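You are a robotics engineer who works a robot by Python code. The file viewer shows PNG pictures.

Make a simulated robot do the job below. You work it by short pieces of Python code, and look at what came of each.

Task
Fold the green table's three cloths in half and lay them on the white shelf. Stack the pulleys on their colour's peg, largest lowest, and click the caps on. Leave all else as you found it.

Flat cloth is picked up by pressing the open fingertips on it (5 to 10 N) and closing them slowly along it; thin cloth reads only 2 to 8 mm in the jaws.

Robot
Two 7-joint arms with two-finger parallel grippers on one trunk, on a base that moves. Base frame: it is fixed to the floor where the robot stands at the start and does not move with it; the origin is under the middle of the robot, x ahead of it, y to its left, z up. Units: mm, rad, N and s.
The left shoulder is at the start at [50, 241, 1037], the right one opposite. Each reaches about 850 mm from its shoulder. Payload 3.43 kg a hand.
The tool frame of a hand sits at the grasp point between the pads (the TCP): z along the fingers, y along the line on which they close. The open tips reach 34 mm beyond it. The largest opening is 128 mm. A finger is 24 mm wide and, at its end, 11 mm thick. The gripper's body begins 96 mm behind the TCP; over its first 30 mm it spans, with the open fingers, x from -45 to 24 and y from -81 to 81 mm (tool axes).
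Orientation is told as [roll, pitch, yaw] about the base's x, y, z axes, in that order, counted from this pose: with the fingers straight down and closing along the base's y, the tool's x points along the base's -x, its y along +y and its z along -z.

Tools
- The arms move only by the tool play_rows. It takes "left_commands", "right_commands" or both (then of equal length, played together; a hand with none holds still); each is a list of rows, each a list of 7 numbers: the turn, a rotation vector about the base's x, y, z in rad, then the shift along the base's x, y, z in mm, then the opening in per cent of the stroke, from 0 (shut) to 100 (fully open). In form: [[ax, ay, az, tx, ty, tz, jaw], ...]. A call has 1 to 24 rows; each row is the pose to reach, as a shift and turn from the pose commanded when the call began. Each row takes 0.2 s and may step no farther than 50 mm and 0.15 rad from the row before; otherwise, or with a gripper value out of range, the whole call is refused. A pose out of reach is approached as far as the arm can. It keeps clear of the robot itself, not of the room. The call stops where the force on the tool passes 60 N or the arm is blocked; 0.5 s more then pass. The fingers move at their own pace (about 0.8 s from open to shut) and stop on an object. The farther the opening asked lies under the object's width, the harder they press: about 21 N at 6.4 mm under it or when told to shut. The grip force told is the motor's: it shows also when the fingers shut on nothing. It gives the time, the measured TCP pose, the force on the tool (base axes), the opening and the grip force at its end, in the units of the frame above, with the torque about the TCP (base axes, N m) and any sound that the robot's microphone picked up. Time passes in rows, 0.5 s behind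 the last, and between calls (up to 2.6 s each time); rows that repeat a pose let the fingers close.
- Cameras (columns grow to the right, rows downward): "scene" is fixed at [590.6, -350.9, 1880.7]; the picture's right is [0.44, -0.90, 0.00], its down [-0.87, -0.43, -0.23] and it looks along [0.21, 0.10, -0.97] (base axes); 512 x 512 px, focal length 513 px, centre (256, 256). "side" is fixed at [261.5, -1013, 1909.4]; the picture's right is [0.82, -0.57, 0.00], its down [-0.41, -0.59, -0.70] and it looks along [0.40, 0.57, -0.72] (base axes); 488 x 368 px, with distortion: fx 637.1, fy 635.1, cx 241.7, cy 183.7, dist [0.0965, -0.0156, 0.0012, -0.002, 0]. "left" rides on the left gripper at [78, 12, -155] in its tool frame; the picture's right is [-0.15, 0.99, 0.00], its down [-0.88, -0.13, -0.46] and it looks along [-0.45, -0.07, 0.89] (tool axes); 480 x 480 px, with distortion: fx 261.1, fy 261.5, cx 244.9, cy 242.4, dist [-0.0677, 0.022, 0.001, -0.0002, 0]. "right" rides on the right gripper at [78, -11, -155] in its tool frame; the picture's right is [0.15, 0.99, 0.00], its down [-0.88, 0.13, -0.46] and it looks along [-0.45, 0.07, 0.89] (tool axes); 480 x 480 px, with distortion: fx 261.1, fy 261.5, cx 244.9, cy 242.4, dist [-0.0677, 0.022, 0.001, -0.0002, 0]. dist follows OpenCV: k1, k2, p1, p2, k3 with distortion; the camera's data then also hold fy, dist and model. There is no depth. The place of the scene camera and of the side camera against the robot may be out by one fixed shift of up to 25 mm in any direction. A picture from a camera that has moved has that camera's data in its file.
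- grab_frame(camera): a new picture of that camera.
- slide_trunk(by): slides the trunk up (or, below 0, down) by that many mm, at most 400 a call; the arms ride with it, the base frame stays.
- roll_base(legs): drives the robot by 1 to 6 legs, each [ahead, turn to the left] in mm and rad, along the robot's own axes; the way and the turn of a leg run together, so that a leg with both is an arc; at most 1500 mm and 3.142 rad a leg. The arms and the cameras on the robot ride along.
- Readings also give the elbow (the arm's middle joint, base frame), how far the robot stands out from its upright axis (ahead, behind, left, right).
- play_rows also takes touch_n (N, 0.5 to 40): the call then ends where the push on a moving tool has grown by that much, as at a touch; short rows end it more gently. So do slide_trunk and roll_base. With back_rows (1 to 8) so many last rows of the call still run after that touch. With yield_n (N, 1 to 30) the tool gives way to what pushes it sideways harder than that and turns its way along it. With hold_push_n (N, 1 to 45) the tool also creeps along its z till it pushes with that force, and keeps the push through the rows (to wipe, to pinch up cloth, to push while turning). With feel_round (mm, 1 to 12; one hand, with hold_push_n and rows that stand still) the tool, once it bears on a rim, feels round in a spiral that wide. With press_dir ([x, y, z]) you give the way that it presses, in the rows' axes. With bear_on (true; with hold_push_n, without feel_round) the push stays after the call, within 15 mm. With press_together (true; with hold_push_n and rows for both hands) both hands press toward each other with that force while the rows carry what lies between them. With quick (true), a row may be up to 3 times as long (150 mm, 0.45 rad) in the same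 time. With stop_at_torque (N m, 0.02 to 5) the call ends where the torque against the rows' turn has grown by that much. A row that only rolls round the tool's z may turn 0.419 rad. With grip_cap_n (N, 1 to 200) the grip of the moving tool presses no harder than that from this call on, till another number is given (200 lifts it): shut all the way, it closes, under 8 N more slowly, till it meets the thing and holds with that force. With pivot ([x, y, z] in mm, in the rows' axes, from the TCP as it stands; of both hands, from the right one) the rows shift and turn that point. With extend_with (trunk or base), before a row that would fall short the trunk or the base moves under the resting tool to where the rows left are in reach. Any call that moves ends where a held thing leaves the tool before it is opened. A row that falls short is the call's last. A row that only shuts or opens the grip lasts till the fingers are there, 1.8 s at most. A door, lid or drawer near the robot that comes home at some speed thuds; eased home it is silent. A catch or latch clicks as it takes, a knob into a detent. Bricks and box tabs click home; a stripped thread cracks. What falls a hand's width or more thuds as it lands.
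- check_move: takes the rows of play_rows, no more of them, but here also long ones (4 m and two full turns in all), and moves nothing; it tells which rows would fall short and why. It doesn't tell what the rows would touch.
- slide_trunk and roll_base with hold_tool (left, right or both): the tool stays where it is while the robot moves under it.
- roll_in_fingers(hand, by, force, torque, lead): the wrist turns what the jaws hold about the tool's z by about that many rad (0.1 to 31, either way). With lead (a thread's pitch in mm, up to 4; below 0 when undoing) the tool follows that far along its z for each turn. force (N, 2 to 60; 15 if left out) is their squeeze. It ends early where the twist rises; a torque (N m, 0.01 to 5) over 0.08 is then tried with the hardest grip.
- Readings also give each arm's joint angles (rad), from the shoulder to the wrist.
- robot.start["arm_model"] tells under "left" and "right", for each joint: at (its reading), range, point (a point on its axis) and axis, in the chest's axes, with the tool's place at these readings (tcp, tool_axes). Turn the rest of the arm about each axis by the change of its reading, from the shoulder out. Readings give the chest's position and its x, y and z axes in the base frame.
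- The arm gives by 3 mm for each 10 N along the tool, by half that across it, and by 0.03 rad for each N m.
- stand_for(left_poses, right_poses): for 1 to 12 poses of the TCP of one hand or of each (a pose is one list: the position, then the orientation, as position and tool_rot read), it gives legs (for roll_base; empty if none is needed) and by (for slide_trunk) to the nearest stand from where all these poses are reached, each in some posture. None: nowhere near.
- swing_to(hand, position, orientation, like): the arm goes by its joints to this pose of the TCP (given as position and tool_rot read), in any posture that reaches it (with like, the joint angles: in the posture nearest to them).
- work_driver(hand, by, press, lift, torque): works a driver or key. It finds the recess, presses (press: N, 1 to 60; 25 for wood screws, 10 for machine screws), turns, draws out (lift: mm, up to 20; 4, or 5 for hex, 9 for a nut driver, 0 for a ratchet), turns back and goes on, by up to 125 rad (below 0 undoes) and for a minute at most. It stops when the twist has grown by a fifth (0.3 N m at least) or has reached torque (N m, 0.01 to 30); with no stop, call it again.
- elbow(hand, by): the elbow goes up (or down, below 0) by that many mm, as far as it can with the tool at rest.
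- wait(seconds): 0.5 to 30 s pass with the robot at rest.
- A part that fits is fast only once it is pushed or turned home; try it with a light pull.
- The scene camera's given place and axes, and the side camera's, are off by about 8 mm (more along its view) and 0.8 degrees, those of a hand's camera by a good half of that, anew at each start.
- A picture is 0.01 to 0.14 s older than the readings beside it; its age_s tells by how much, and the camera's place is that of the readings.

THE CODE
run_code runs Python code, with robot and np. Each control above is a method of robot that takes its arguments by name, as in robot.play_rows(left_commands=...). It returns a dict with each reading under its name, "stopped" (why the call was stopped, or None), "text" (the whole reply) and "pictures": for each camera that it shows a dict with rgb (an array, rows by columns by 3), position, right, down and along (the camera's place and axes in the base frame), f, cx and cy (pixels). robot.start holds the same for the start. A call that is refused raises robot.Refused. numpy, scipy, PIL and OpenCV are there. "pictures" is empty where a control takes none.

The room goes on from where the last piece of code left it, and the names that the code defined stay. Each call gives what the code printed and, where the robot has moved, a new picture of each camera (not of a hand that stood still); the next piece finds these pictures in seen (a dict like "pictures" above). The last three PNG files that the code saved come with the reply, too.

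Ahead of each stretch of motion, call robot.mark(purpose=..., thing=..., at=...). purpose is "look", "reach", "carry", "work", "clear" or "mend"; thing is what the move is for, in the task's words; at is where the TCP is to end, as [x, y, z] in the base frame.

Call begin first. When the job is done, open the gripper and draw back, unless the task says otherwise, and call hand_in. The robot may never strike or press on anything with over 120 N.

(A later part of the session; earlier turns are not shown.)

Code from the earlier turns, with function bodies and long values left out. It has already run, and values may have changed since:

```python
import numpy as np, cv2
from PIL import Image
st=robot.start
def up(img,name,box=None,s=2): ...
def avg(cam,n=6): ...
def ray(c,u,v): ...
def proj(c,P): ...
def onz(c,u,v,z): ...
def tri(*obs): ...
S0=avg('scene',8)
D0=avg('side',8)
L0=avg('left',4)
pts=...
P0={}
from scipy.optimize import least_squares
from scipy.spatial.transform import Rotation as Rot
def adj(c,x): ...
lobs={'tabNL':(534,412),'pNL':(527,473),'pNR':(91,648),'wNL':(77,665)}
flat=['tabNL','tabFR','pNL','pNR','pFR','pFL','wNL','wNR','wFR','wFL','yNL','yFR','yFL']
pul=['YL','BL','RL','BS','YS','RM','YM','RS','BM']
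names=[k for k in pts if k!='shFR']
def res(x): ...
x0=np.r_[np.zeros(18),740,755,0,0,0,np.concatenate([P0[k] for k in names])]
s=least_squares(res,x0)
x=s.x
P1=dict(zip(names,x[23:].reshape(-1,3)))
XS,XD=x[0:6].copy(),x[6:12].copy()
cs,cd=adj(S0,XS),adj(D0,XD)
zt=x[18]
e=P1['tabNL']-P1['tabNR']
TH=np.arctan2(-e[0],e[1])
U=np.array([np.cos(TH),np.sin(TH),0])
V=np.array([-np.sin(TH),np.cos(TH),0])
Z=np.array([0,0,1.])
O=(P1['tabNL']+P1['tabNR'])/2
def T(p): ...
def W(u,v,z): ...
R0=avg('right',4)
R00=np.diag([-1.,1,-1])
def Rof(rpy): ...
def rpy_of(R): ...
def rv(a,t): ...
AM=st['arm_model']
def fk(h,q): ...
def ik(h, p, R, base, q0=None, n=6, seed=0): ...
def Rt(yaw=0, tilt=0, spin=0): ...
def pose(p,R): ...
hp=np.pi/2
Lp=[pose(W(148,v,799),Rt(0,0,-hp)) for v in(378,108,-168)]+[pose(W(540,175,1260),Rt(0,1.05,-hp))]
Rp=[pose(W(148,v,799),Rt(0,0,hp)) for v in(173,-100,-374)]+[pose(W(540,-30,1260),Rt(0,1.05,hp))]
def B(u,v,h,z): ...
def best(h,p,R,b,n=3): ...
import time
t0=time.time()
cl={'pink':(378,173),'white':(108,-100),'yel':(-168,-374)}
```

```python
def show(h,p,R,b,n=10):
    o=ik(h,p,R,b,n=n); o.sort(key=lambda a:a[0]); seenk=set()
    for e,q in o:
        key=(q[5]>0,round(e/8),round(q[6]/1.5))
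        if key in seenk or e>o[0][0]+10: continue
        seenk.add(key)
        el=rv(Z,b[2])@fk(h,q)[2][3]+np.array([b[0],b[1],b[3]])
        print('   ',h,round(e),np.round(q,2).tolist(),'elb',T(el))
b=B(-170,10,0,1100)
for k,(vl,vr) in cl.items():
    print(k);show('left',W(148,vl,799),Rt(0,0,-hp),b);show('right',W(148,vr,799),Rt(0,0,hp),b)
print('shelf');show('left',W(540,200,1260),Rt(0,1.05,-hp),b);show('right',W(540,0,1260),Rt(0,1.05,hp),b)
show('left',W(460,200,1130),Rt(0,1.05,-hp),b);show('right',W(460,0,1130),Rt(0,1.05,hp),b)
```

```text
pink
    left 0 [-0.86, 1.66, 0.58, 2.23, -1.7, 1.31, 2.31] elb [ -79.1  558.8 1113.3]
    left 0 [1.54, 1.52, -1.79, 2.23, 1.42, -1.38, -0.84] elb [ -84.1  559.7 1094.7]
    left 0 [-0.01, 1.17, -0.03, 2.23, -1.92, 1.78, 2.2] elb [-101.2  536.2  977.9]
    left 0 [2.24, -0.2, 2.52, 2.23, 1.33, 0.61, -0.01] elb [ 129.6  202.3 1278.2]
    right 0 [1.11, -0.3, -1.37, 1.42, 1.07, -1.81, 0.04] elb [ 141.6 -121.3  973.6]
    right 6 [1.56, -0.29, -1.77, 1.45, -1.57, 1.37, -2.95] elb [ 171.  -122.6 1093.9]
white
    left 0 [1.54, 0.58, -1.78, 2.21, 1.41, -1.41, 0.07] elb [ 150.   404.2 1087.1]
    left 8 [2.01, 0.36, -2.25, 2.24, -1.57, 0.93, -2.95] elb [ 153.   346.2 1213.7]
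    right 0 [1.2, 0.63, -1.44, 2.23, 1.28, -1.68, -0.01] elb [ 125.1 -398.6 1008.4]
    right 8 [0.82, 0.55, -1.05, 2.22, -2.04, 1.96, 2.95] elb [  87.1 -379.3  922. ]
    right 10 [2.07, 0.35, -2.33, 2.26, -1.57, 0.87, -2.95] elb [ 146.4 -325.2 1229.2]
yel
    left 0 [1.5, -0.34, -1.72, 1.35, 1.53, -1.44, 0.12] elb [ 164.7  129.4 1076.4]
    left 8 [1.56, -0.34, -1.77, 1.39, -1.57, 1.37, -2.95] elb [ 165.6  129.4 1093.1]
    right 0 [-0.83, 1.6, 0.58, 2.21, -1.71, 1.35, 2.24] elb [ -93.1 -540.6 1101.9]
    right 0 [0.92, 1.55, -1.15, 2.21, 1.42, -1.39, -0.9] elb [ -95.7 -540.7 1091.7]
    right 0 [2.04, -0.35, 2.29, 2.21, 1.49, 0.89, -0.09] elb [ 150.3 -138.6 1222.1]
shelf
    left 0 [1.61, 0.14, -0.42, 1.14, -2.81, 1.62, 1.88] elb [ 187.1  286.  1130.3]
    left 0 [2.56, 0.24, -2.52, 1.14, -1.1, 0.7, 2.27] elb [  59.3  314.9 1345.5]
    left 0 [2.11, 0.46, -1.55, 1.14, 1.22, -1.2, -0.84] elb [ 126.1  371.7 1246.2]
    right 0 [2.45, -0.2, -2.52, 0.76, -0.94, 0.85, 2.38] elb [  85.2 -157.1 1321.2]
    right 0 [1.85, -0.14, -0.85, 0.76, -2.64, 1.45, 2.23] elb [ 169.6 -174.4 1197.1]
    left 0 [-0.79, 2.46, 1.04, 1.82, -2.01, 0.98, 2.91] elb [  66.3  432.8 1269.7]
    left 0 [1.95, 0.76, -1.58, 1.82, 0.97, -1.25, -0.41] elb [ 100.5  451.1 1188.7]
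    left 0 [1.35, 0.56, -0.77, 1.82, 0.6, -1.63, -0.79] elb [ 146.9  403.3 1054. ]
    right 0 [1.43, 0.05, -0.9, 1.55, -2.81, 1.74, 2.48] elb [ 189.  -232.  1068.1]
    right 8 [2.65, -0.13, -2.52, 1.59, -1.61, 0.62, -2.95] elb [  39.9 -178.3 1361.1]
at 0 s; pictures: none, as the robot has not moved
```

```python
QN=np.array([1.5,.4,-1.6,1.7,1.4,-1.4,-.3])
def nat(h,p,R,b,q0=QN):
    e,q=ik(h,p,R,b,q0=q0,n=1)[0]
    Rb=rv(Z,b[2]);js=[T(Rb@j+np.array([b[0],b[1],b[3]])) for j in fk(h,q)[2]]
    return round(e),np.round(q,2).tolist(),js[3].round().tolist(),js[5].round().tolist()
def tcp_for(tip,R): return np.array(tip)-34*R[:,2]
for u0,v0,hd in[(-160,10,0),(-160,10,-.25)]:
  b=B(u0,v0,hd,1000);print(u0,v0,hd)
  for h,k,yaw in[('left','YL',0),('left','BL',0),('left','RL',-.3),('left','RS',0),('left','BM',0),('left','c1',0),('left','BS',-.3),('right','BS',.3),('right','YS',.2),('right','RM',0),('right','YM',0),('right','c2',.3),('right','c3',.2),('left','pegR',-.6),('left','pegB',-.7),('left','pegY',-.9),('right','pegR',0),('right','pegY',0)]:
    R=Rt(yaw,.58,np.pi);p=P1[k].copy();p[2]=775 if 'peg' not in k else 850
    print('  ',h,k,nat(h,tcp_for(p,R),R,b))
```

```text
-160 10 0
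   left YL (0, [1.75, 0.86, -1.85, 1.42, 1.36, -0.97, -2.48], [103.0, 474.0, 1034.0], [370.0, 340.0, 1001.0])
   left BL (0, [1.73, 0.62, -1.81, 1.5, 1.23, -1.08, -2.13], [150.0, 417.0, 1038.0], [361.0, 205.0, 1001.0])
   left RL (0, [1.73, 0.54, -1.78, 1.61, 1.25, -1.04, -2.24], [163.0, 393.0, 1039.0], [328.0, 145.0, 1001.0])
   left RS (0, [1.74, 1.12, -1.76, 2.14, 1.09, -1.21, -2.02], [41.0, 522.0, 1021.0], [218.0, 279.0, 1001.0])
   left BM (0, [1.83, 0.7, -1.86, 2.1, 1.09, -1.29, -1.63], [133.0, 435.0, 1058.0], [214.0, 151.0, 1001.0])
   left c1 (0, [1.8, 0.98, -1.85, 1.85, 1.18, -1.09, -2.15], [75.0, 498.0, 1036.0], [288.0, 290.0, 1001.0])
   left BS (0, [1.63, 0.14, -1.69, 0.98, 1.35, -1.02, -2.51], [199.0, 276.0, 1016.0], [415.0, 68.0, 1001.0])
   right BS (0, [1.63, 0.06, -1.69, 0.91, 1.35, -1.03, -2.5], [200.0, -230.0, 1015.0], [415.0, -20.0, 1001.0])
   right YS (0, [1.73, 0.45, -1.79, 1.53, 1.23, -1.07, -2.13], [174.0, -349.0, 1041.0], [340.0, -101.0, 1001.0])
   right RM (0, [1.71, 0.59, -1.78, 1.38, 1.26, -1.06, -2.23], [157.0, -387.0, 1032.0], [385.0, -193.0, 1001.0])
   right YM (0, [1.77, 0.77, -1.88, 1.42, 1.35, -0.97, -2.38], [122.0, -434.0, 1040.0], [376.0, -279.0, 1001.0])
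   right c2 (0, [1.7, 0.29, -1.76, 1.39, 1.27, -1.05, -2.22], [191.0, -301.0, 1036.0], [350.0, -48.0, 1001.0])
   right c3 (0, [1.67, 0.42, -1.74, 1.27, 1.31, -1.02, -2.38], [180.0, -340.0, 1027.0], [396.0, -133.0, 1001.0])
   left pegR (0, [1.98, 0.06, -1.8, 1.55, 1.51, -1.02, -2.17], [176.0, 251.0, 1120.0], [245.0, -39.0, 1076.0])
   left pegB (0, [1.85, -0.21, -1.66, 1.19, 1.48, -1.1, -2.35], [178.0, 167.0, 1080.0], [253.0, -124.0, 1076.0])
   left pegY (29, [1.73, -0.35, -1.57, 0.96, 1.46, -0.98, -2.66], [170.0, 126.0, 1046.0], [264.0, -159.0, 1061.0])
   right pegR (0, [1.88, 0.68, -1.67, 2.03, 1.26, -1.43, -1.75], [132.0, -410.0, 1076.0], [219.0, -123.0, 1076.0])
   right pegY (0, [1.76, 1.25, -1.53, 2.06, 1.3, -1.34, -2.3], [4.0, -519.0, 1023.0], [219.0, -315.0, 1076.0])
-160 10 -0.25
   left YL (0, [1.63, 1.33, -1.64, 1.69, 1.22, -1.09, -2.44], [113.0, 495.0, 1004.0], [370.0, 340.0, 1001.0])
   left BL (0, [1.74, 1.05, -1.79, 1.79, 1.13, -1.18, -2.04], [176.0, 441.0, 1025.0], [361.0, 205.0, 1001.0])
   left RL (0, [1.85, 0.92, -1.92, 1.89, 1.19, -1.06, -2.09], [197.0, 411.0, 1049.0], [328.0, 145.0, 1001.0])
   left RS (0, [1.55, 1.56, -1.55, 2.35, 1.06, -1.29, -2.04], [46.0, 526.0, 1000.0], [218.0, 279.0, 1001.0])
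   left BM (0, [1.77, 1.08, -1.79, 2.33, 1.03, -1.45, -1.59], [170.0, 447.0, 1029.0], [214.0, 151.0, 1001.0])
   left c1 (0, [1.61, 1.43, -1.61, 2.07, 1.1, -1.22, -2.16], [84.0, 511.0, 1002.0], [288.0, 290.0, 1001.0])
   left BS (0, [1.71, 0.58, -1.78, 1.38, 1.27, -1.05, -2.27], [246.0, 314.0, 1032.0], [415.0, 68.0, 1001.0])
   right BS (17, [1.56, -0.35, -1.57, 0.49, 1.37, -0.95, -2.79], [135.0, -185.0, 996.0], [395.0, -33.0, 993.0])
   right YS (0, [1.69, 0.06, -1.75, 1.18, 1.34, -1.01, -2.35], [128.0, -312.0, 1032.0], [340.0, -101.0, 1001.0])
   right RM (0, [1.63, 0.15, -1.69, 0.98, 1.33, -1.03, -2.46], [122.0, -338.0, 1017.0], [385.0, -193.0, 1001.0])
   right YM (0, [1.64, 0.33, -1.71, 1.04, 1.4, -0.99, -2.6], [98.0, -390.0, 1019.0], [376.0, -278.0, 1001.0])
   right c2 (0, [1.68, -0.11, -1.76, 1.01, 1.42, -0.98, -2.47], [137.0, -259.0, 1030.0], [350.0, -48.0, 1001.0])
   right c3 (0, [1.62, -0.03, -1.68, 0.81, 1.43, -1.0, -2.67], [136.0, -283.0, 1012.0], [396.0, -133.0, 1001.0])
   left pegR (0, [1.84, 0.4, -1.64, 1.81, 1.3, -1.27, -2.01], [247.0, 262.0, 1078.0], [245.0, -39.0, 1076.0])
   left pegB (0, [1.85, 0.13, -1.67, 1.5, 1.37, -1.19, -2.14], [242.0, 176.0, 1083.0], [253.0, -124.0, 1076.0])
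   left pegY (0, [1.83, -0.15, -1.69, 1.06, 1.54, -1.07, -2.51], [217.0, 96.0, 1074.0], [275.0, -199.0, 1076.0])
   right pegR (0, [1.86, 0.35, -1.66, 1.79, 1.29, -1.32, -1.89], [84.0, -391.0, 1084.0], [219.0, -123.0, 1076.0])
   right pegY (0, [1.85, 0.84, -1.69, 1.82, 1.37, -1.19, -2.34], [-18.0, -500.0, 1059.0], [219.0, -315.0, 1076.0])
at 0 s; pictures: none, as the robot has not moved
```

```python
for zc in(1037,1110):
  b=B(-160,10,0,zc);print(zc)
  for nm,h,tip,R in[('pinkR','right',W(148,173,765),Rt(0,0,hp)),('yelL','left',W(148,-168,765),Rt(0,0,-hp)),('whiteL','left',W(148,108,765),Rt(0,0,-hp)),
     ('sh hi','right',W(585,47,1225),Rt(0,1.1,hp)),('sh hi','left',W(585,253,1225),Rt(0,1.1,-hp)),('sh lo','right',W(465,47,1117),Rt(0,1.1,hp)),('sh lo','left',W(465,253,1117),Rt(0,1.1,-hp)),
     ('sh hi','right',W(585,150,1225),Rt(0,1.25,hp)),('sh hi','left',W(585,150,1225),Rt(0,1.1,-hp)),('mid','right',W(330,47,1230),Rt(0,1.1,hp)),('mid','left',W(330,253,1230),Rt(0,1.1,-hp))]:
    print('  ',nm,h,nat(h,tcp_for(tip,R),R,b))
last=dict(st)
def cur(h): return np.array(last[h+'_position'],float),Rof(last[h+'_tool_rot'])
JAW={'left':100.,'right':100.}
def rep(r,hands=('left','right')):
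    global last
    last={**last,**{k:v for k,v in r.items()}}
    print('t',r.get('time_s'),'stopped:',r.get('stopped'))
    for h in hands:
        if h+'_position' in r:
            p,R=cur(h); print(' ',h,'tip',T(p+34*R[:,2]),'rot',np.round(r[h+'_tool_rot'],3).tolist(),'F',r[h+'_force'],'open',r[h+'_opening'],'g',r[h+'_gripper_force'],'q',np.round(r[h+'_joint angles'],2).tolist())
    for l in r['text'].split('\n'):
        if not any(l.startswith(a) for a in('left_','right_','time_s','chest','trunk travel','stands','robot x')): print('  |',l)
    return r
def torows(h,poses):
    p0,R0_=cur(h);rows=[]
    for p,R,j in poses:
        rows.append([float(a) for a in np.r_[Rot.from_matrix(R@R0_.T).as_rotvec(),np.array(p)-p0,np.clip(j,0,100)]])
    return rows
def slerp(Ra,Rb,t): return Rot.from_rotvec(Rot.from_matrix(Rb@Ra.T).as_rotvec()*t).as_matrix()@Ra
def dense(h,wps,smooth=.25):
    # wps: (tip, R, jaw); returns a finely sampled, corner-rounded path of tips
    p,R=cur(h);w=[(p+34*R[:,2],R,JAW[h])]+list(wps);N=60;P=[];Q=[];J=[]
    for a,b in zip(w[:-1],w[1:]):
        for t in np.arange(N)/N:
            P.append(np.array(a[0])*(1-t)+np.array(b[0])*t);Q.append(slerp(a[1],b[1],t));J.append(a[2]*(1-t)+b[2]*t)
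    P.append(np.array(w[-1][0],float));Q.append(w[-1][1]);J.append(w[-1][2]);P=np.array(P)
    k=int(N*smooth)
    if k and len(w)>2:
        Pp=np.r_[2*P[0]-P[k:0:-1],P,2*P[-1]-P[-2:-k-2:-1]];ker=np.ones(2*k+1)/(2*k+1)
        P=np.stack([np.convolve(Pp[:,i],ker,'valid') for i in range(3)],1)
    return [(P[i]-34*Q[i][:,2],Q[i],J[i]) for i in range(len(P))]
def plan(L=None,R=None,step=42,astep=.13,smooth=.25,nmin=2):
    ds={h:dense(h,w,smooth) for h,w in(('left',L),('right',R)) if w}
    M=max(len(d) for d in ds.values())
    for h in ds:
        if len(ds[h])!=M: ds[h]=[ds[h][int(round(i*(len(ds[h])-1)/(M-1)))] for i in range(M)]
    c=np.zeros(M)
    for i in range(1,M):
        c[i]=c[i-1]+1e-6+max(max(np.linalg.norm(d[i][0]-d[i-1][0])/step,Rot.from_matrix(d[i][1]@d[i-1][1].T).magnitude()/astep) for d in ds.values())
    n=max(nmin,int(np.ceil(c[-1]+1))); w=np.ones(n)
    if n>=4: w[0]=.6;w[-1]=.4
    s=np.cumsum(w)/w.sum()*c[-1];f=np.interp(s,c,np.arange(M));out={}
    for h,d in ds.items():
        o=[]
        for x in f:
            i=min(int(x),M-2);t=x-i
            o.append((d[i][0]*(1-t)+d[i+1][0]*t,slerp(d[i][1],d[i+1][1],t),d[i][2]*(1-t)+d[i+1][2]*t))
        out[h]=o
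    return out
def play(out,check=False,**kw):
    n=len(next(iter(out.values())))
    if check:
        k=int(np.ceil(n/24));idx=list(range(n-1,-1,-k))[::-1]
        return robot.check_move(**{h+'_commands':torows(h,[o[i] for i in idx]) for h,o in out.items()})['text']
    parts=np.array_split(np.arange(n),int(np.ceil(n/24)))
    for ix in parts:
        r=robot.play_rows(**{h+'_commands':torows(h,[o[i] for i in ix]) for h,o in out.items()},**kw)
        for h,o in out.items(): JAW[h]=float(o[ix[-1]][2])
        rep(r,list(out))
        if r['stopped']: break
    return r
def mark(p,t,at): robot.mark(purpose=p,thing=t,at=[float(a) for a in at])
# base path preview
def sim(legs,s=None):
    u,v,_=T([-2,1.4,0]);h=-.002-TH
    if s: u,v,h=s
    for d,a in legs:
        for i in range(100): h+=a/200;u+=d/100*np.cos(h);v+=d/100*np.sin(h);h+=a/200
        print('   ',round(u),round(v),round(h,3))
    return u,v,h
sim([[0,-.9],[255,0],[280,1.129],[12,0]])
```

```text
1037
   pinkR right (0, [1.55, -0.28, -1.56, 1.47, 1.55, -1.58, 0.18], [182.0, -126.0, 1031.0], [148.0, 173.0, 1035.0])
   yelL left (0, [1.55, -0.33, -1.56, 1.4, 1.55, -1.59, 0.16], [176.0, 131.0, 1031.0], [148.0, -168.0, 1035.0])
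   whiteL left (0, [1.58, 0.6, -1.59, 2.27, 1.57, -1.56, 0.1], [158.0, 409.0, 1040.0], [148.0, 108.0, 1035.0])
   sh hi right (4, [2.17, -0.35, -1.57, 0.23, 1.27, -1.14, -0.92], [125.0, -106.0, 1197.0], [341.0, 44.0, 1343.0])
   sh hi left (0, [2.04, 0.49, -1.3, 1.03, 1.11, -1.25, -1.04], [139.0, 381.0, 1169.0], [344.0, 253.0, 1347.0])
   sh lo right (0, [2.01, 0.09, -1.44, 1.47, 0.91, -1.55, -0.24], [170.0, -241.0, 1171.0], [224.0, 47.0, 1239.0])
   sh lo left (0, [1.87, 0.9, -1.26, 1.89, 1.01, -1.4, -0.62], [86.0, 483.0, 1103.0], [224.0, 253.0, 1239.0])
   sh hi right (31, [2.11, -0.35, -1.57, 0.53, 0.97, -1.03, -0.56], [134.0, -106.0, 1182.0], [312.0, 113.0, 1288.0])
   sh hi left (0, [2.05, 0.27, -1.3, 0.96, 1.03, -1.3, -0.89], [157.0, 317.0, 1181.0], [344.0, 150.0, 1347.0])
   mid right (0, [2.34, 0.08, -1.29, 1.54, 1.22, -1.8, -0.2], [109.0, -237.0, 1257.0], [89.0, 47.0, 1352.0])
   mid left (0, [2.21, 0.91, -1.11, 1.96, 1.34, -1.75, -0.61], [49.0, 485.0, 1165.0], [89.0, 253.0, 1352.0])
1110
   pinkR right (0, [1.39, -0.28, -1.66, 1.44, 1.41, -1.51, 0.16], [177.0, -125.0, 1056.0], [148.0, 173.0, 1035.0])
   yelL left (0, [1.39, -0.33, -1.66, 1.37, 1.41, -1.51, 0.14], [171.0, 131.0, 1056.0], [148.0, -168.0, 1035.0])
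   whiteL left (0, [1.42, 0.59, -1.71, 2.23, 1.34, -1.48, 0.09], [155.0, 407.0, 1068.0], [148.0, 108.0, 1035.0])
   sh hi right (0, [2.07, -0.13, -1.61, 0.74, 1.11, -1.17, -0.59], [158.0, -170.0, 1255.0], [344.0, 47.0, 1347.0])
   sh hi left (0, [1.83, 0.6, -1.19, 1.28, 0.96, -1.25, -0.92], [145.0, 411.0, 1186.0], [344.0, 253.0, 1347.0])
   sh lo right (0, [1.84, 0.12, -1.46, 1.6, 0.74, -1.58, -0.15], [189.0, -248.0, 1194.0], [224.0, 47.0, 1239.0])
   sh lo left (0, [1.81, 0.99, -1.41, 2.02, 0.89, -1.28, -0.47], [72.0, 499.0, 1157.0], [224.0, 253.0, 1239.0])
   sh hi right (16, [1.99, -0.35, -1.57, 0.61, 0.83, -1.08, -0.43], [150.0, -106.0, 1225.0], [321.0, 130.0, 1301.0])
   sh hi left (0, [1.88, 0.38, -1.27, 1.22, 0.89, -1.3, -0.75], [169.0, 349.0, 1205.0], [344.0, 150.0, 1347.0])
   mid right (0, [2.22, 0.11, -1.34, 1.76, 1.15, -1.81, -0.02], [134.0, -246.0, 1302.0], [89.0, 47.0, 1352.0])
   mid left (0, [2.09, 1.04, -1.15, 2.19, 1.28, -1.66, -0.49], [37.0, 509.0, 1203.0], [89.0, 253.0, 1352.0])
    -509 399 -1.129
    -400 169 -1.129
    -176 27 -0.0
    -164 27 -0.0
at 0 s; pictures: none, as the robot has not moved
```

```python
mark('reach','white cloth',W(148,108,900))
rep(robot.slide_trunk(by=75))
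Rr=rv(Z,hp)@R00;Rl=rv(Z,-hp)@R00
r=rep(robot.swing_to(hand='right',position=[306.,-110.,940.],orientation=[0,0,float(hp)],like=[1.5,.6,-1.7,2.2,1.4,-1.45,.1]),['right'])
o=plan(L=[(np.array([306,98,906.]),Rl,39)])
o['right']=[(cur('right')[0],cur('right')[1],39)]*len(o['left'])
print(play(o,check=True))
play(o)
print(last['chest position'],last['stands out'],last['robot x, y, heading'])
```

```text
t 1.5 stopped: None
  left tip [ 37.5 435.2 929.1] rot [0.0, 0.0, 0.0] F [1.8, 1.9, 1.3] open 128.0 g 0.0 q [1.75, 0.53, -1.56, 1.43, 1.71, -1.69, 0.91]
  right tip [-385.8  -98.  1054.4] rot [0.0, 0.002, 0.002] F [-0.9, 0.2, -0.2] open 128.0 g 0.1 q [2.01, -0.26, 1.17, 2.05, 0.94, 1.78, 1.19]
t 12.7 stopped: None
  right tip [-234.1  221.6  906.4] rot [0.002, 0.004, 1.569] F [-1.3, 0.7, -0.5] open 128.0 g 0.1 q [1.7, 0.63, -1.46, 2.26, 1.78, -1.65, 0.08]
every row is in reach
t 16.2 stopped: None
  left tip [-186.8  424.2  906. ] rot [0.003, -0.002, -1.567] F [1.1, 1.2, 1.1] open 49.0 g 0.0 q [1.7, 0.59, -1.45, 2.25, 1.77, -1.65, 0.1]
  right tip [-234.   221.5  906.3] rot [0.002, 0.004, 1.569] F [-0.9, 0.5, -0.4] open 49.9 g 0.1 q [1.7, 0.63, -1.46, 2.26, 1.78, -1.65, 0.08]
  | left joints allow a turn about the tool's z of: [3.142, -2.967]
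  | right joints allow a turn about the tool's z of: [2.967, -2.967]
[0.0, 0.1, 1111.6] [380.0, 280.0, 460.0, 470.0] [-2.0, 1.4, -0.002]
at 16 s; pictures: scene, right, left, side
```

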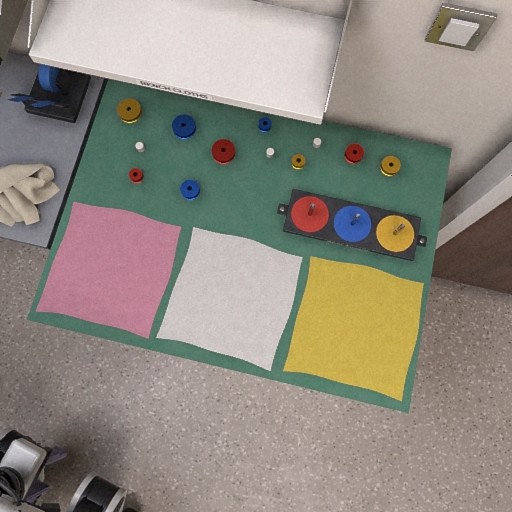

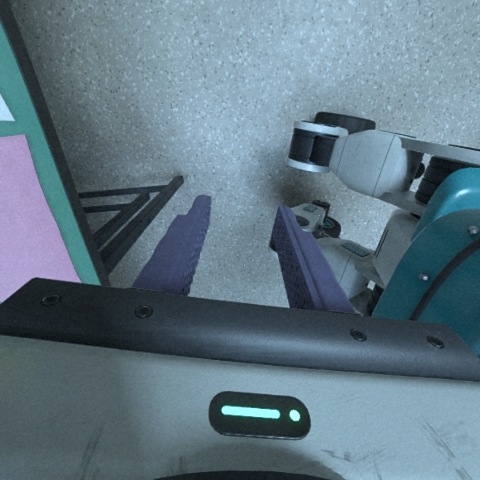

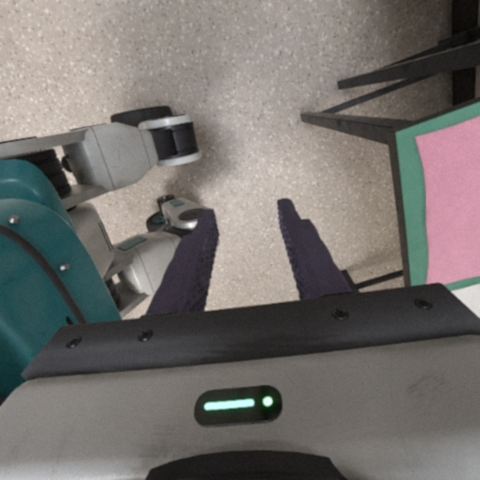

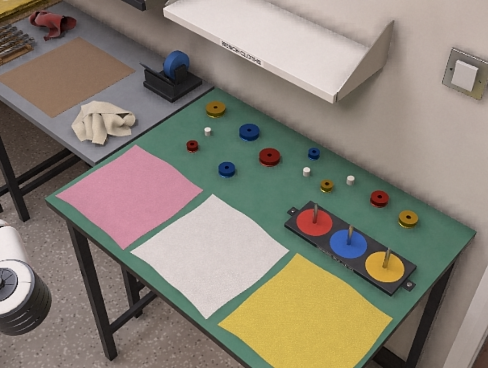

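```python
L1=avg('left',3);R1=avg('right',3)
for c,px in((R1,[(375,315),(390,275),(420,215),(440,180),(335,160),(290,160)]),(L1,[(117,318),(100,275),(70,215),(45,170),(200,150)])):
    for u,v in px: print((u,v),[onz(c,u,v,z).round().tolist() for z in(900,765,700,430)])
sim([[0,-1.0],[272,0],[246,1.229],[70,0]])
```

```text
(375, 315) [[160.0, -27.0, 900.0], [52.0, 83.0, 765.0], [1.0, 137.0, 700.0], [-215.0, 357.0, 430.0]]
(390, 275) [[165.0, -75.0, 900.0], [60.0, 2.0, 765.0], [9.0, 39.0, 700.0], [-200.0, 194.0, 430.0]]
(420, 215) [[163.0, -135.0, 900.0], [57.0, -99.0, 765.0], [6.0, -82.0, 700.0], [-206.0, -9.0, 430.0]]
(440, 180) [[160.0, -165.0, 900.0], [52.0, -149.0, 765.0], [-0.0, -142.0, 700.0], [-217.0, -111.0, 430.0]]
(335, 160) [[246.0, -166.0, 900.0], [198.0, -151.0, 765.0], [174.0, -144.0, 700.0], [77.0, -114.0, 430.0]]
(290, 160) [[279.0, -161.0, 900.0], [253.0, -142.0, 765.0], [241.0, -133.0, 700.0], [189.0, -96.0, 430.0]]
(117, 318) [[163.0, 10.0, 900.0], [57.0, -105.0, 765.0], [6.0, -160.0, 700.0], [-206.0, -389.0, 430.0]]
(100, 275) [[166.0, 62.0, 900.0], [63.0, -17.0, 765.0], [13.0, -54.0, 700.0], [-194.0, -211.0, 430.0]]
(70, 215) [[164.0, 122.0, 900.0], [60.0, 84.0, 765.0], [9.0, 66.0, 700.0], [-200.0, -8.0, 430.0]]
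(45, 170) [[161.0, 159.0, 900.0], [54.0, 148.0, 765.0], [2.0, 142.0, 700.0], [-212.0, 120.0, 430.0]]
(200, 150) [[281.0, 155.0, 900.0], [257.0, 140.0, 765.0], [245.0, 133.0, 700.0], [197.0, 104.0, 430.0]]
    -509 399 -1.229
    -418 143 -1.229
    -229 10 -0.0
    -159 10 -0.0
at 16 s; pictures: none, as the robot has not moved
```

```python
mark('reach','white cloth',W(150,108,940))
r=rep(robot.roll_base(legs=[[0,-1.0],[272,0],[246,1.229],[76,0]]))
def base():
    x,y,h=last['robot x, y, heading'];return (x,y,h,last['chest position'][2])
print(T([*base()[:2],0]),base()[2]-TH,base())
```

```text
t 24.7 stopped: None
  left tip [147.9 108.6 905.7] rot [-0.003, -0.002, -1.333] F [1.1, 0.1, 0.7] open 49.0 g 0.1 q [1.7, 0.59, -1.45, 2.24, 1.77, -1.65, 0.1]
  right tip [149.5 -98.7 905.8] rot [0.004, 0.003, 1.803] F [-1.5, 0.3, -0.7] open 49.9 g 0.0 q [1.7, 0.63, -1.46, 2.26, 1.78, -1.65, 0.08]
[-158.6    7.7    0. ] 0.006601830327739061 (427.5, -301.3, 0.234, 1111.6)
at 25 s; pictures: scene, right, left, side
```

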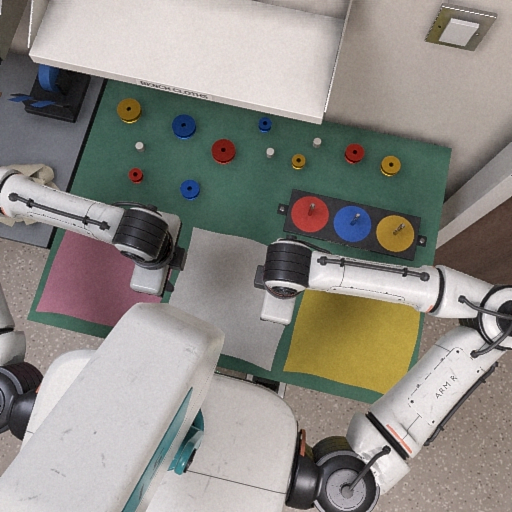

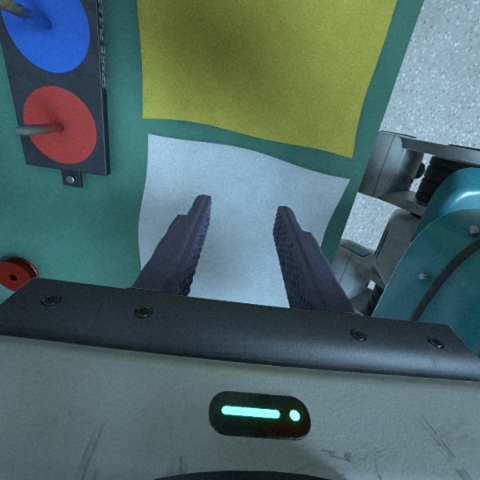

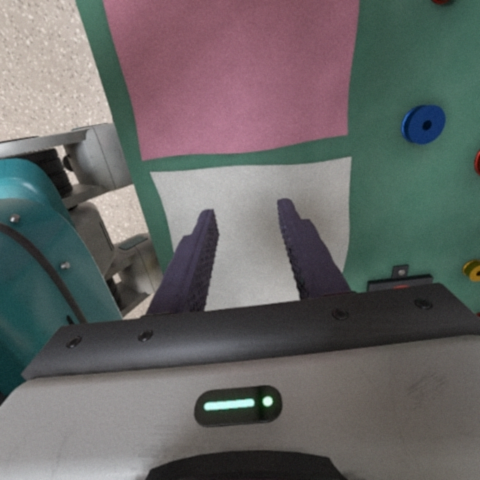

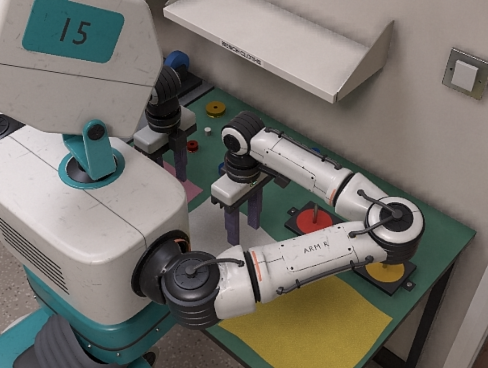

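```python
L2=avg('left',5);R2=avg('right',5)
up(L2['rgb'],'a.png',box=(100,0,480,320),s=4)
up(R2['rgb'],'b.png',box=(0,0,380,320),s=4)
for nm,c in(('L1',L1),('R1',R1),('L2',L2),('R2',R2)):
    for k in P1:
        q=proj(c,P1[k])
        if (P1[k]-c['position'])@c['along']>0 and 0<q[0]<480 and 0<q[1]<310: print(nm,k,q)
```

```text
L1 tabNL [392.5 132.8]
L1 pNL [412.3 136.3]
L1 pNR [424.6 291.2]
L1 wNL [428.1 296.7]
R1 tabNL [113.  306.3]
R1 pNL [ 97.7 302.3]
R1 pNR [ 31.7 140.9]
R1 wNL [ 22.6 128.7]
L2 pNR [139.4 159.3]
L2 pFR [347.  130.7]
L2 wNL [146.8 170.3]
L2 wFL [351.2 153.3]
L2 BM [428.7 121.4]
L2 scrL [403.6 272. ]
R2 wNR [349.2 182.6]
R2 wFR [148.6 140.2]
R2 wFL [143.5 302.9]
R2 yNL [350.9 162. ]
R2 yFL [142.9 124.1]
R2 RL [ 16.3 282.3]
R2 pegR [ 22.8 140.8]
R2 scrL [ 71.9 185.5]
at 25 s; pictures: a.png, b.png
```

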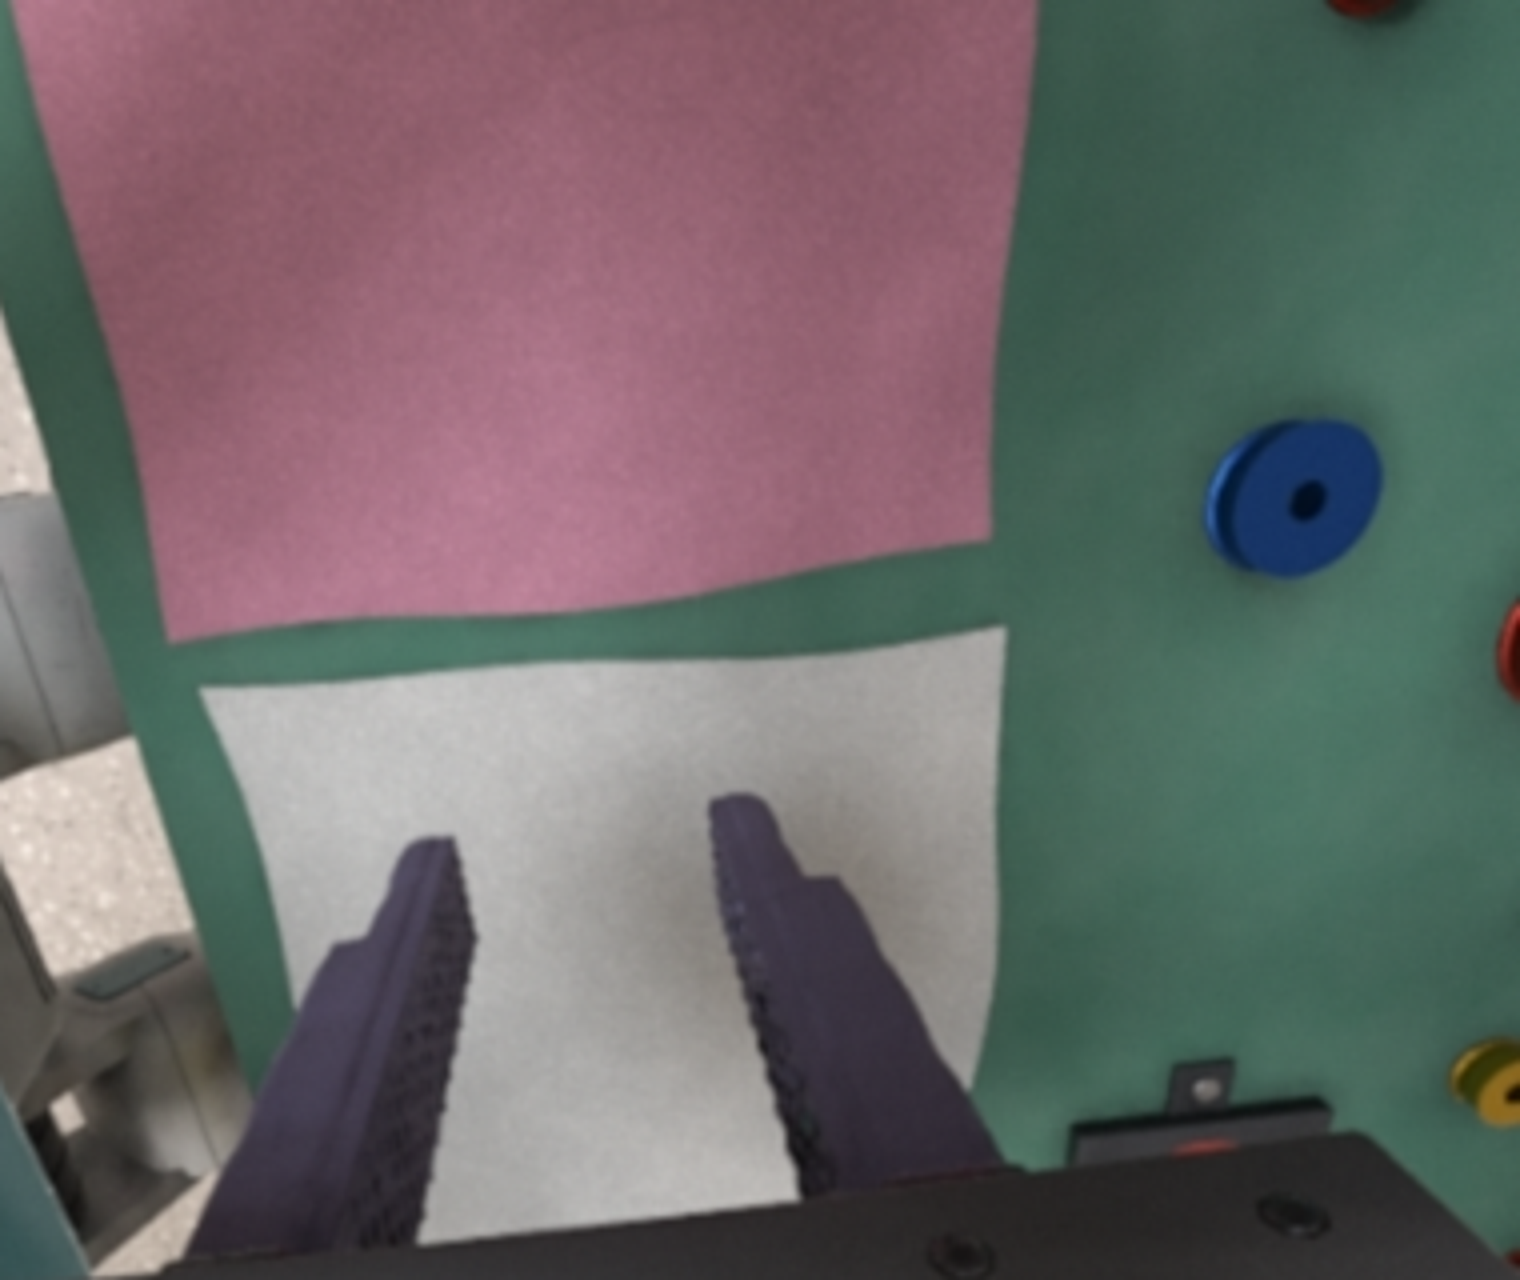

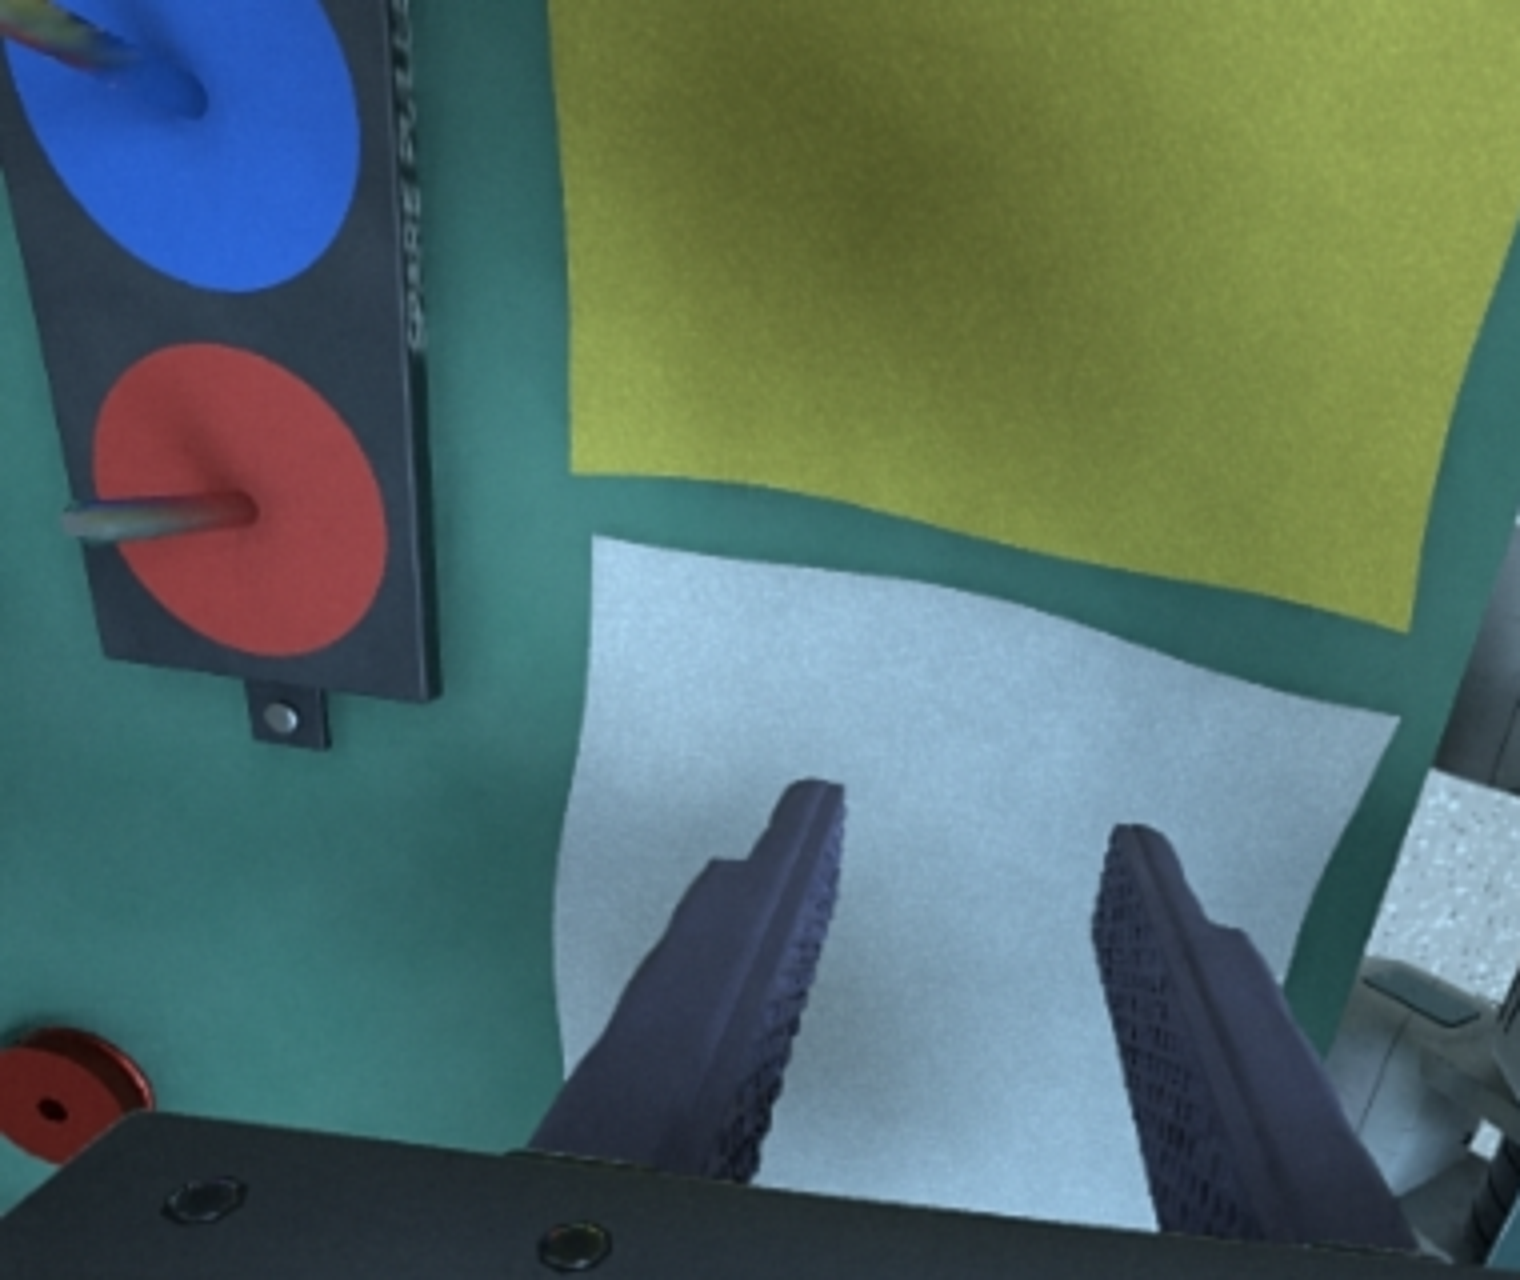

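```python
OBS=[]  # (camera, id, point, pixel, sigma)
for k in names:
    a,b=pts[k];OBS.append((S0,'scene',k,np.array(a)/2.5-.5,.4));OBS.append((D0,'side',k,np.array(b)/3-.5,.4))
for k,a in lobs.items(): OBS.append((L0,'left',k,np.array(a)/2.5-.5,.6))
def addobs(c,cid,d,box=(0,0),s=1,sig=.5):
    for k,a in d.items(): OBS.append((c,cid,k,np.array(box)+np.array(a)/s-.5,sig))
addobs(L2,'left',{'pNR':(168,644),'pFR':(992,540),'wNL':(198,687),'wFL':(1006,625),'BM':(1308,499),'scrL':(1206,1088)},(100,0),4)
addobs(R2,'right',{'wNR':(1401,717),'wFR':(592,534),'yNL':(1410,633),'yFL':(571,473),'RL':(52,1108),'scrL':(281,717)},(0,0),4)
addobs(R2,'right',{'pegR':(70,521)},(0,0),4,1.)
def toolcam(c,h):
    p,R=cur(h);d=dict(c);d['position']=R.T@(c['position']-p)
    for k in('right','down','along'): d[k]=R.T@c[k]
    return d
TC={'left':toolcam(L2,'left'),'right':toolcam(R2,'right')}
FING=[('left',(1,-1,49.0),np.array((455,838))/4+(100,0)-.5),('left',(1,1,49.0),np.array((711,802))/4+(100,0)-.5),('left',(-1,-1,49.0),np.array((477,937))/4+(100,0)-.5),
      ('right',(1,-1,49.9),np.array((844,786))/4-.5),('right',(1,1,49.9),np.array((1115,827))/4-.5),('right',(-1,1,49.9),np.array((1093,925))/4-.5)]
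def adjc(c,x):
    M=np.array([c['right'],c['down'],c['along']],float).T;R=M@Rot.from_rotvec(x[:3]).as_matrix();d=dict(c)
    d['right'],d['down'],d['along']=R.T;d['position']=np.array(c['position'])+M@x[3:6];return d
CID=['scene','side','left','right'];CX={k:np.zeros(6) for k in CID};ZT=None;EXTRA=[]
def fix(c,cid): return adj(c,CX[cid]) if cid in('scene','side') else adjc(c,CX[cid])
def BA(verbose=True):
    global zt,zp
    nm=sorted({o[2] for o in OBS})
    def res(x,lab=None):
        for i,k in enumerate(CID): CX[k]=x[6*i:6*i+6]
        zt,zp=x[24:26];sh=x[26:29];fx,fz,fo=x[29:32];P=dict(zip(nm,x[32:].reshape(-1,3)));r=[];cache={}
        for c,cid,k,px,sg in OBS:
            if id(c) not in cache: cache[id(c)]=fix(c,cid)
            e=(proj(cache[id(c)],P[k])-px);r+=list(e/sg)
            if lab is not None and np.linalg.norm(e)/sg>2.2: lab.append((cid,k,e))
        for h,(sx,sy,op),px in FING:
            e=proj(fix(TC[h],h),[sx*fx,sy*(op/2+fo),fz])-px;r+=list(e/.6)
            if lab is not None: lab.append((h,'finger',e))
        r+=[(fx-12)/1,(fz-33.5)/.7,fo/.7]
        for k in nm:
            if k in flat: r.append((P[k][2]-zt-(0 if 'tab' in k else 1.5))/.5)
            if k in pul: r.append((P[k][2]-zp)/.5)
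        r+=[(P['shNL'][2]-P['shNR'][2]),P['pegR'][2]-P['pegB'][2],P['pegR'][2]-P['pegY'][2]]
        if ZT: r.append((zt-ZT)/.7)
        for f in EXTRA: r+=list(f(P,zt,zp))
        r+=list(x[0:3]/.009)+list((x[3:6]-sh)/6)+list(x[6:9]/.009)+list((x[9:12]-sh)/6)+list(sh/12)
        for i in(12,18): r+=list(x[i:i+3]/.005)+list(x[i+3:i+6]/3)
        return np.array(r)
    x0=np.r_[np.concatenate([CX[k] for k in CID]),zt,783,0,0,0,12,33.5,0,np.concatenate([P1[k] for k in nm])]
    s=least_squares(res,x0,loss='soft_l1',f_scale=2,x_scale='jac');lab=[];res(s.x,lab);x=s.x
    P1.update(dict(zip(nm,x[32:].reshape(-1,3))));zt,zp=x[24:26]
    if verbose:
        print('cost',s.cost,'zt,zp',x[24:26],'finger',x[29:32]);print({k:np.round(v,3).tolist() for k,v in CX.items()});print(lab)
BA()
cs,cd=fix(S0,'scene'),fix(D0,'side')
P1['tabNR']=onz(cs,1023/2.5-.5,1031/2.5-.5,zt); P1['yNR']=onz(cs,1005/2.5-.5,1003/2.5-.5,zt+1.5);P1['shFR']=onz(cs,862/2.5-.5,50/2.5-.5,P1['shNR'][2])
for k in P1: print(k,T(P1[k]))
```

```text
cost 29.76023282707243 zt,zp [769.3 785.5] finger [10.9 33.8  1.1]
{'scene': [-0.008, 0.002, -0.003, 9.622, -3.401, -11.122], 'side': [0.004, -0.003, -0.006, 7.479, -2.984, -3.496], 'left': [0.0, 0.003, -0.0, -2.228, 3.085, -6.035], 'right': [-0.001, 0.004, -0.004, 0.544, 5.734, 0.519]}
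[('left', 'tabNL', array([-0.4,  1.3])), ('left', 'finger', array([0.1, 0.1])), ('left', 'finger', array([0.2, 0.3])), ('left', 'finger', array([-0.2, -0.1])), ('right', 'finger', array([ 0.3, -0. ])), ('right', 'finger', array([-0.2, -0.2])), ('right', 'finger', array([-0.4,  0.7]))]
tabNL [  0.7 410.7 768.9]
tabFR [ 599.6 -414.3  769.3]
pNL [ 22.1 398.9 771.1]
pNR [ 21.3 148.8 770.9]
pFR [274.6 146.1 770.9]
pFL [275.  397.2 770.8]
wNL [ 26.7 134.4 770.8]
wNR [  15.  -117.2  770.8]
wFR [ 268.2 -131.   770.8]
wFL [280.1 120.  770.9]
yNL [  21.  -142.5  771. ]
yFR [ 271.3 -400.1  770.8]
yFL [ 274.6 -147.4  770.8]
YL [517.6 335.5 785.5]
BL [507.5 201.4 785.4]
RL [468.3  97.3 785.4]
BS [555.   20.3 785.5]
YS [483.3 -74.7 785.5]
RM [ 530.5 -195.5  785.6]
YM [ 521.8 -281.   785.5]
RS [365.4 275.7 785.5]
BM [361.2 148.3 785.5]
c1 [435.5 285.8 785.8]
c2 [489.5  -7.3 785.8]
c3 [ 538.8 -106.3  785.4]
pegR [ 365.2 -125.5  843.6]
pegB [ 364.4 -221.4  843.8]
pegY [ 364.1 -317.4  843.5]
scrL [366.4 -62.8 773.4]
scrR [ 365.5 -380.4  774.7]
shNL [ 424.6  402.7 1103.3]
shNR [ 422.9  -99.3 1102.9]
tabNR [  -2.  -413.3  769.3]
yNR [  16.6 -394.7  770.8]
tabFL [598.4 418.7 765. ]
shFR [ 612.3 -100.3 1102.9]
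at 25 s; pictures: none, as the robot has not moved
```

```python
from scipy.ndimage import map_coordinates
def ortho(c,z,u0,u1,v0,v1,s=2):
    us=np.arange(u1,u0,-1/s);vs=np.arange(v1,v0,-1/s);uu,vv=np.meshgrid(us,vs,indexing='ij')
    P=O+uu.reshape(-1,1)*U+vv.reshape(-1,1)*V+z*Z;q=proj(c,P).astype(np.float32).reshape(*uu.shape,2)
    return cv2.remap(c['rgb'],q[...,0],q[...,1],cv2.INTER_CUBIC),us,vs
def grid(im,us,vs,d=50):
    im=im.copy()
    for u in range(int(np.ceil(us[-1]/d))*d,int(us[0])+1,d):
        i=int(np.argmin(abs(us-u)));im[i,::4]=0;cv2.putText(im,str(u),(2,i-2),0,.45,(255,0,0),1)
    for v in range(int(np.ceil(vs[-1]/d))*d,int(vs[0])+1,d):
        i=int(np.argmin(abs(vs-v)));im[::4,i]=0;cv2.putText(im,str(v),(i+2,12),0,.45,(255,0,0),1)
    return im
im,us,vs=ortho(cs,zt+1.5,-10,320,-430,430,1.7);Image.fromarray(grid(im,us,vs)).save('a.png')
m=(im[...,0].astype(int)-im[...,1]*.75>8)&(im[...,0]>105)
for nm,vl in(('pink',(375,340,274,210,172)),('white',(104,70,2,-70,-101)),('yel',(-168,-205,-270,-335,-373))):
    for v in vl:
        col=m[:,np.argmin(abs(vs-v))];i0=np.argmin(abs(us-150));a=i0;b=i0
        while col[a]:a-=1
        while col[b]:b+=1
        print(nm,v,round(us[a],1),round(us[b],1),'mid',round((us[a]+us[b])/2,1))
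    row=m[np.argmin(abs(us-150))];i0=np.argmin(abs(vs-vl[2]));a=b=i0
    while row[a]:a-=1
    while row[b]:b+=1
    print('  v edges',vs[a],vs[b])
```

```text
pink 375 277.1 25.3 mid 151.2
pink 340 278.2 28.8 mid 153.5
pink 274 284.1 25.3 mid 154.7
pink 210 277.6 25.9 mid 151.8
pink 172 275.9 21.8 mid 148.8
  v edges 398.2352941176483 139.41176470589392
white 104 280.6 27.6 mid 154.1
white 70 280.6 28.8 mid 154.7
white 2 282.9 24.1 mid 153.5
white -70 273.5 20.0 mid 146.8
white -101 270.0 14.7 mid 142.4
  v edges 127.05882352942382 -132.94117647056578
yel -168 276.5 22.4 mid 149.4
yel -205 277.1 25.3 mid 151.2
yel -270 282.4 22.4 mid 152.4
yel -335 275.3 22.4 mid 148.8
yel -373 272.9 17.1 mid 145.0
  v edges -145.29411764703593 -405.88235294114315
at 25 s; pictures: a.png
```

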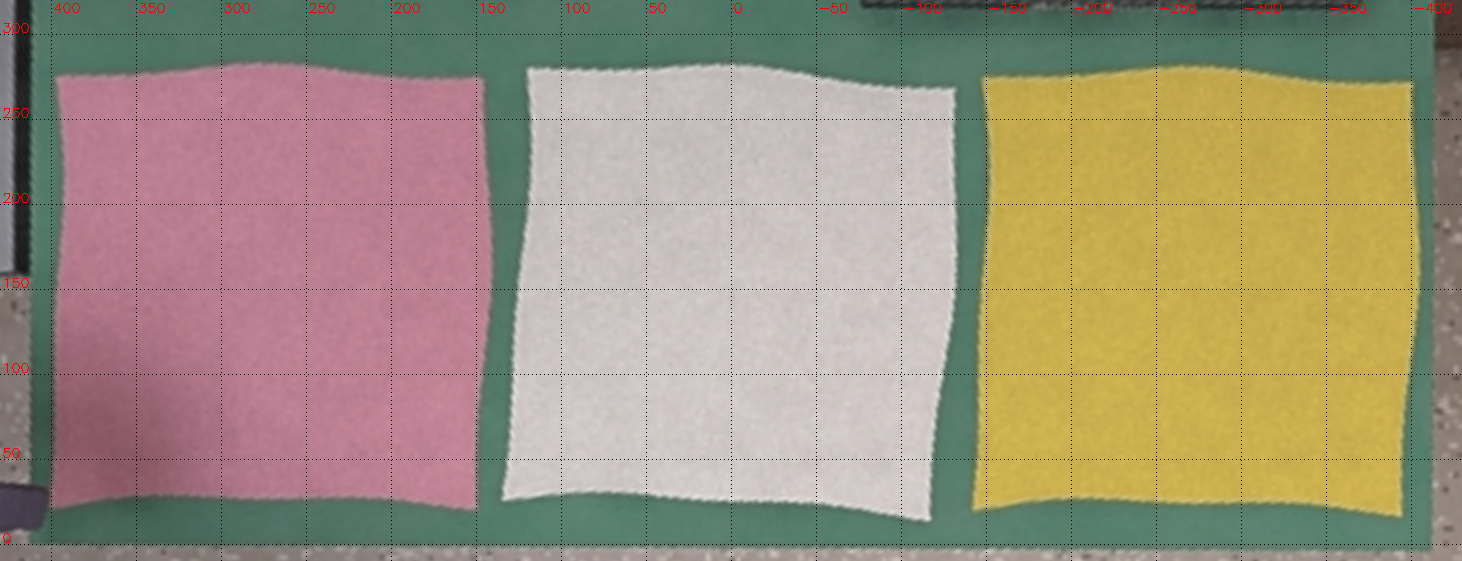

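```python
def pinch(name,pl,pr,yaw,ztip,n0=7,nc=10,force=7.5):
    mark('work',name,W(*pl,ztip+30))
    o={h:[(cur(h)[0],cur(h)[1],JAW[h])]*n0+[(cur(h)[0],cur(h)[1],JAW[h]*(1-(i+1)/nc)) for i in range(nc)]+[(cur(h)[0],cur(h)[1],0)]*3 for h in('left','right')}
    return play(o,hold_push_n=force)
mark('reach','white cloth',W(153.5,100,809))
RLw,RRw=Rt(-.05,0,-hp),Rt(-.05,0,hp)
play(plan(L=[(W(153.5,100,776),RLw,39)],R=[(W(143,-103,776),RRw,39)],step=35))
L3=avg('left',3);R3=avg('right',3)
pinch('white cloth',(153.5,100),(143,-103),-.05,772)
```

```text
t 26.2 stopped: None
  left tip [153.7 100.1 776. ] rot [-0.002, 0.002, -1.389] F [1.5, 0.8, 0.9] open 49.0 g 0.1 q [1.44, 0.56, -1.68, 2.21, 1.37, -1.49, 0.04]
  right tip [ 143.2 -102.9  776. ] rot [0.0, 0.0, 1.749] F [-0.6, -0.2, -1.3] open 49.9 g 0.0 q [1.44, 0.65, -1.69, 2.29, 1.36, -1.49, 0.14]
  | left joints allow a turn about the tool's z of: [2.967, -2.967]
  | right joints allow a turn about the tool's z of: [2.967, -3.142]
t 33.0 stopped: None
  left tip [154.6  98.9 771.7] rot [0.004, -0.003, -1.393] F [2.5, -1.1, 7.9] open 2.5 g 21.2 q [1.43, 0.56, -1.69, 2.21, 1.35, -1.48, 0.04]
  right tip [ 142.7 -101.6  771.3] rot [0.0, 0.002, 1.749] F [-1.7, 0.7, 8.6] open 2.5 g 21.1 q [1.42, 0.64, -1.7, 2.29, 1.34, -1.49, 0.14]
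  | left joints allow a turn about the tool's z of: [2.967, -3.142]
  | right joints allow a turn about the tool's z of: [2.967, -3.142]
at 33 s; pictures: scene, right, left, side
```

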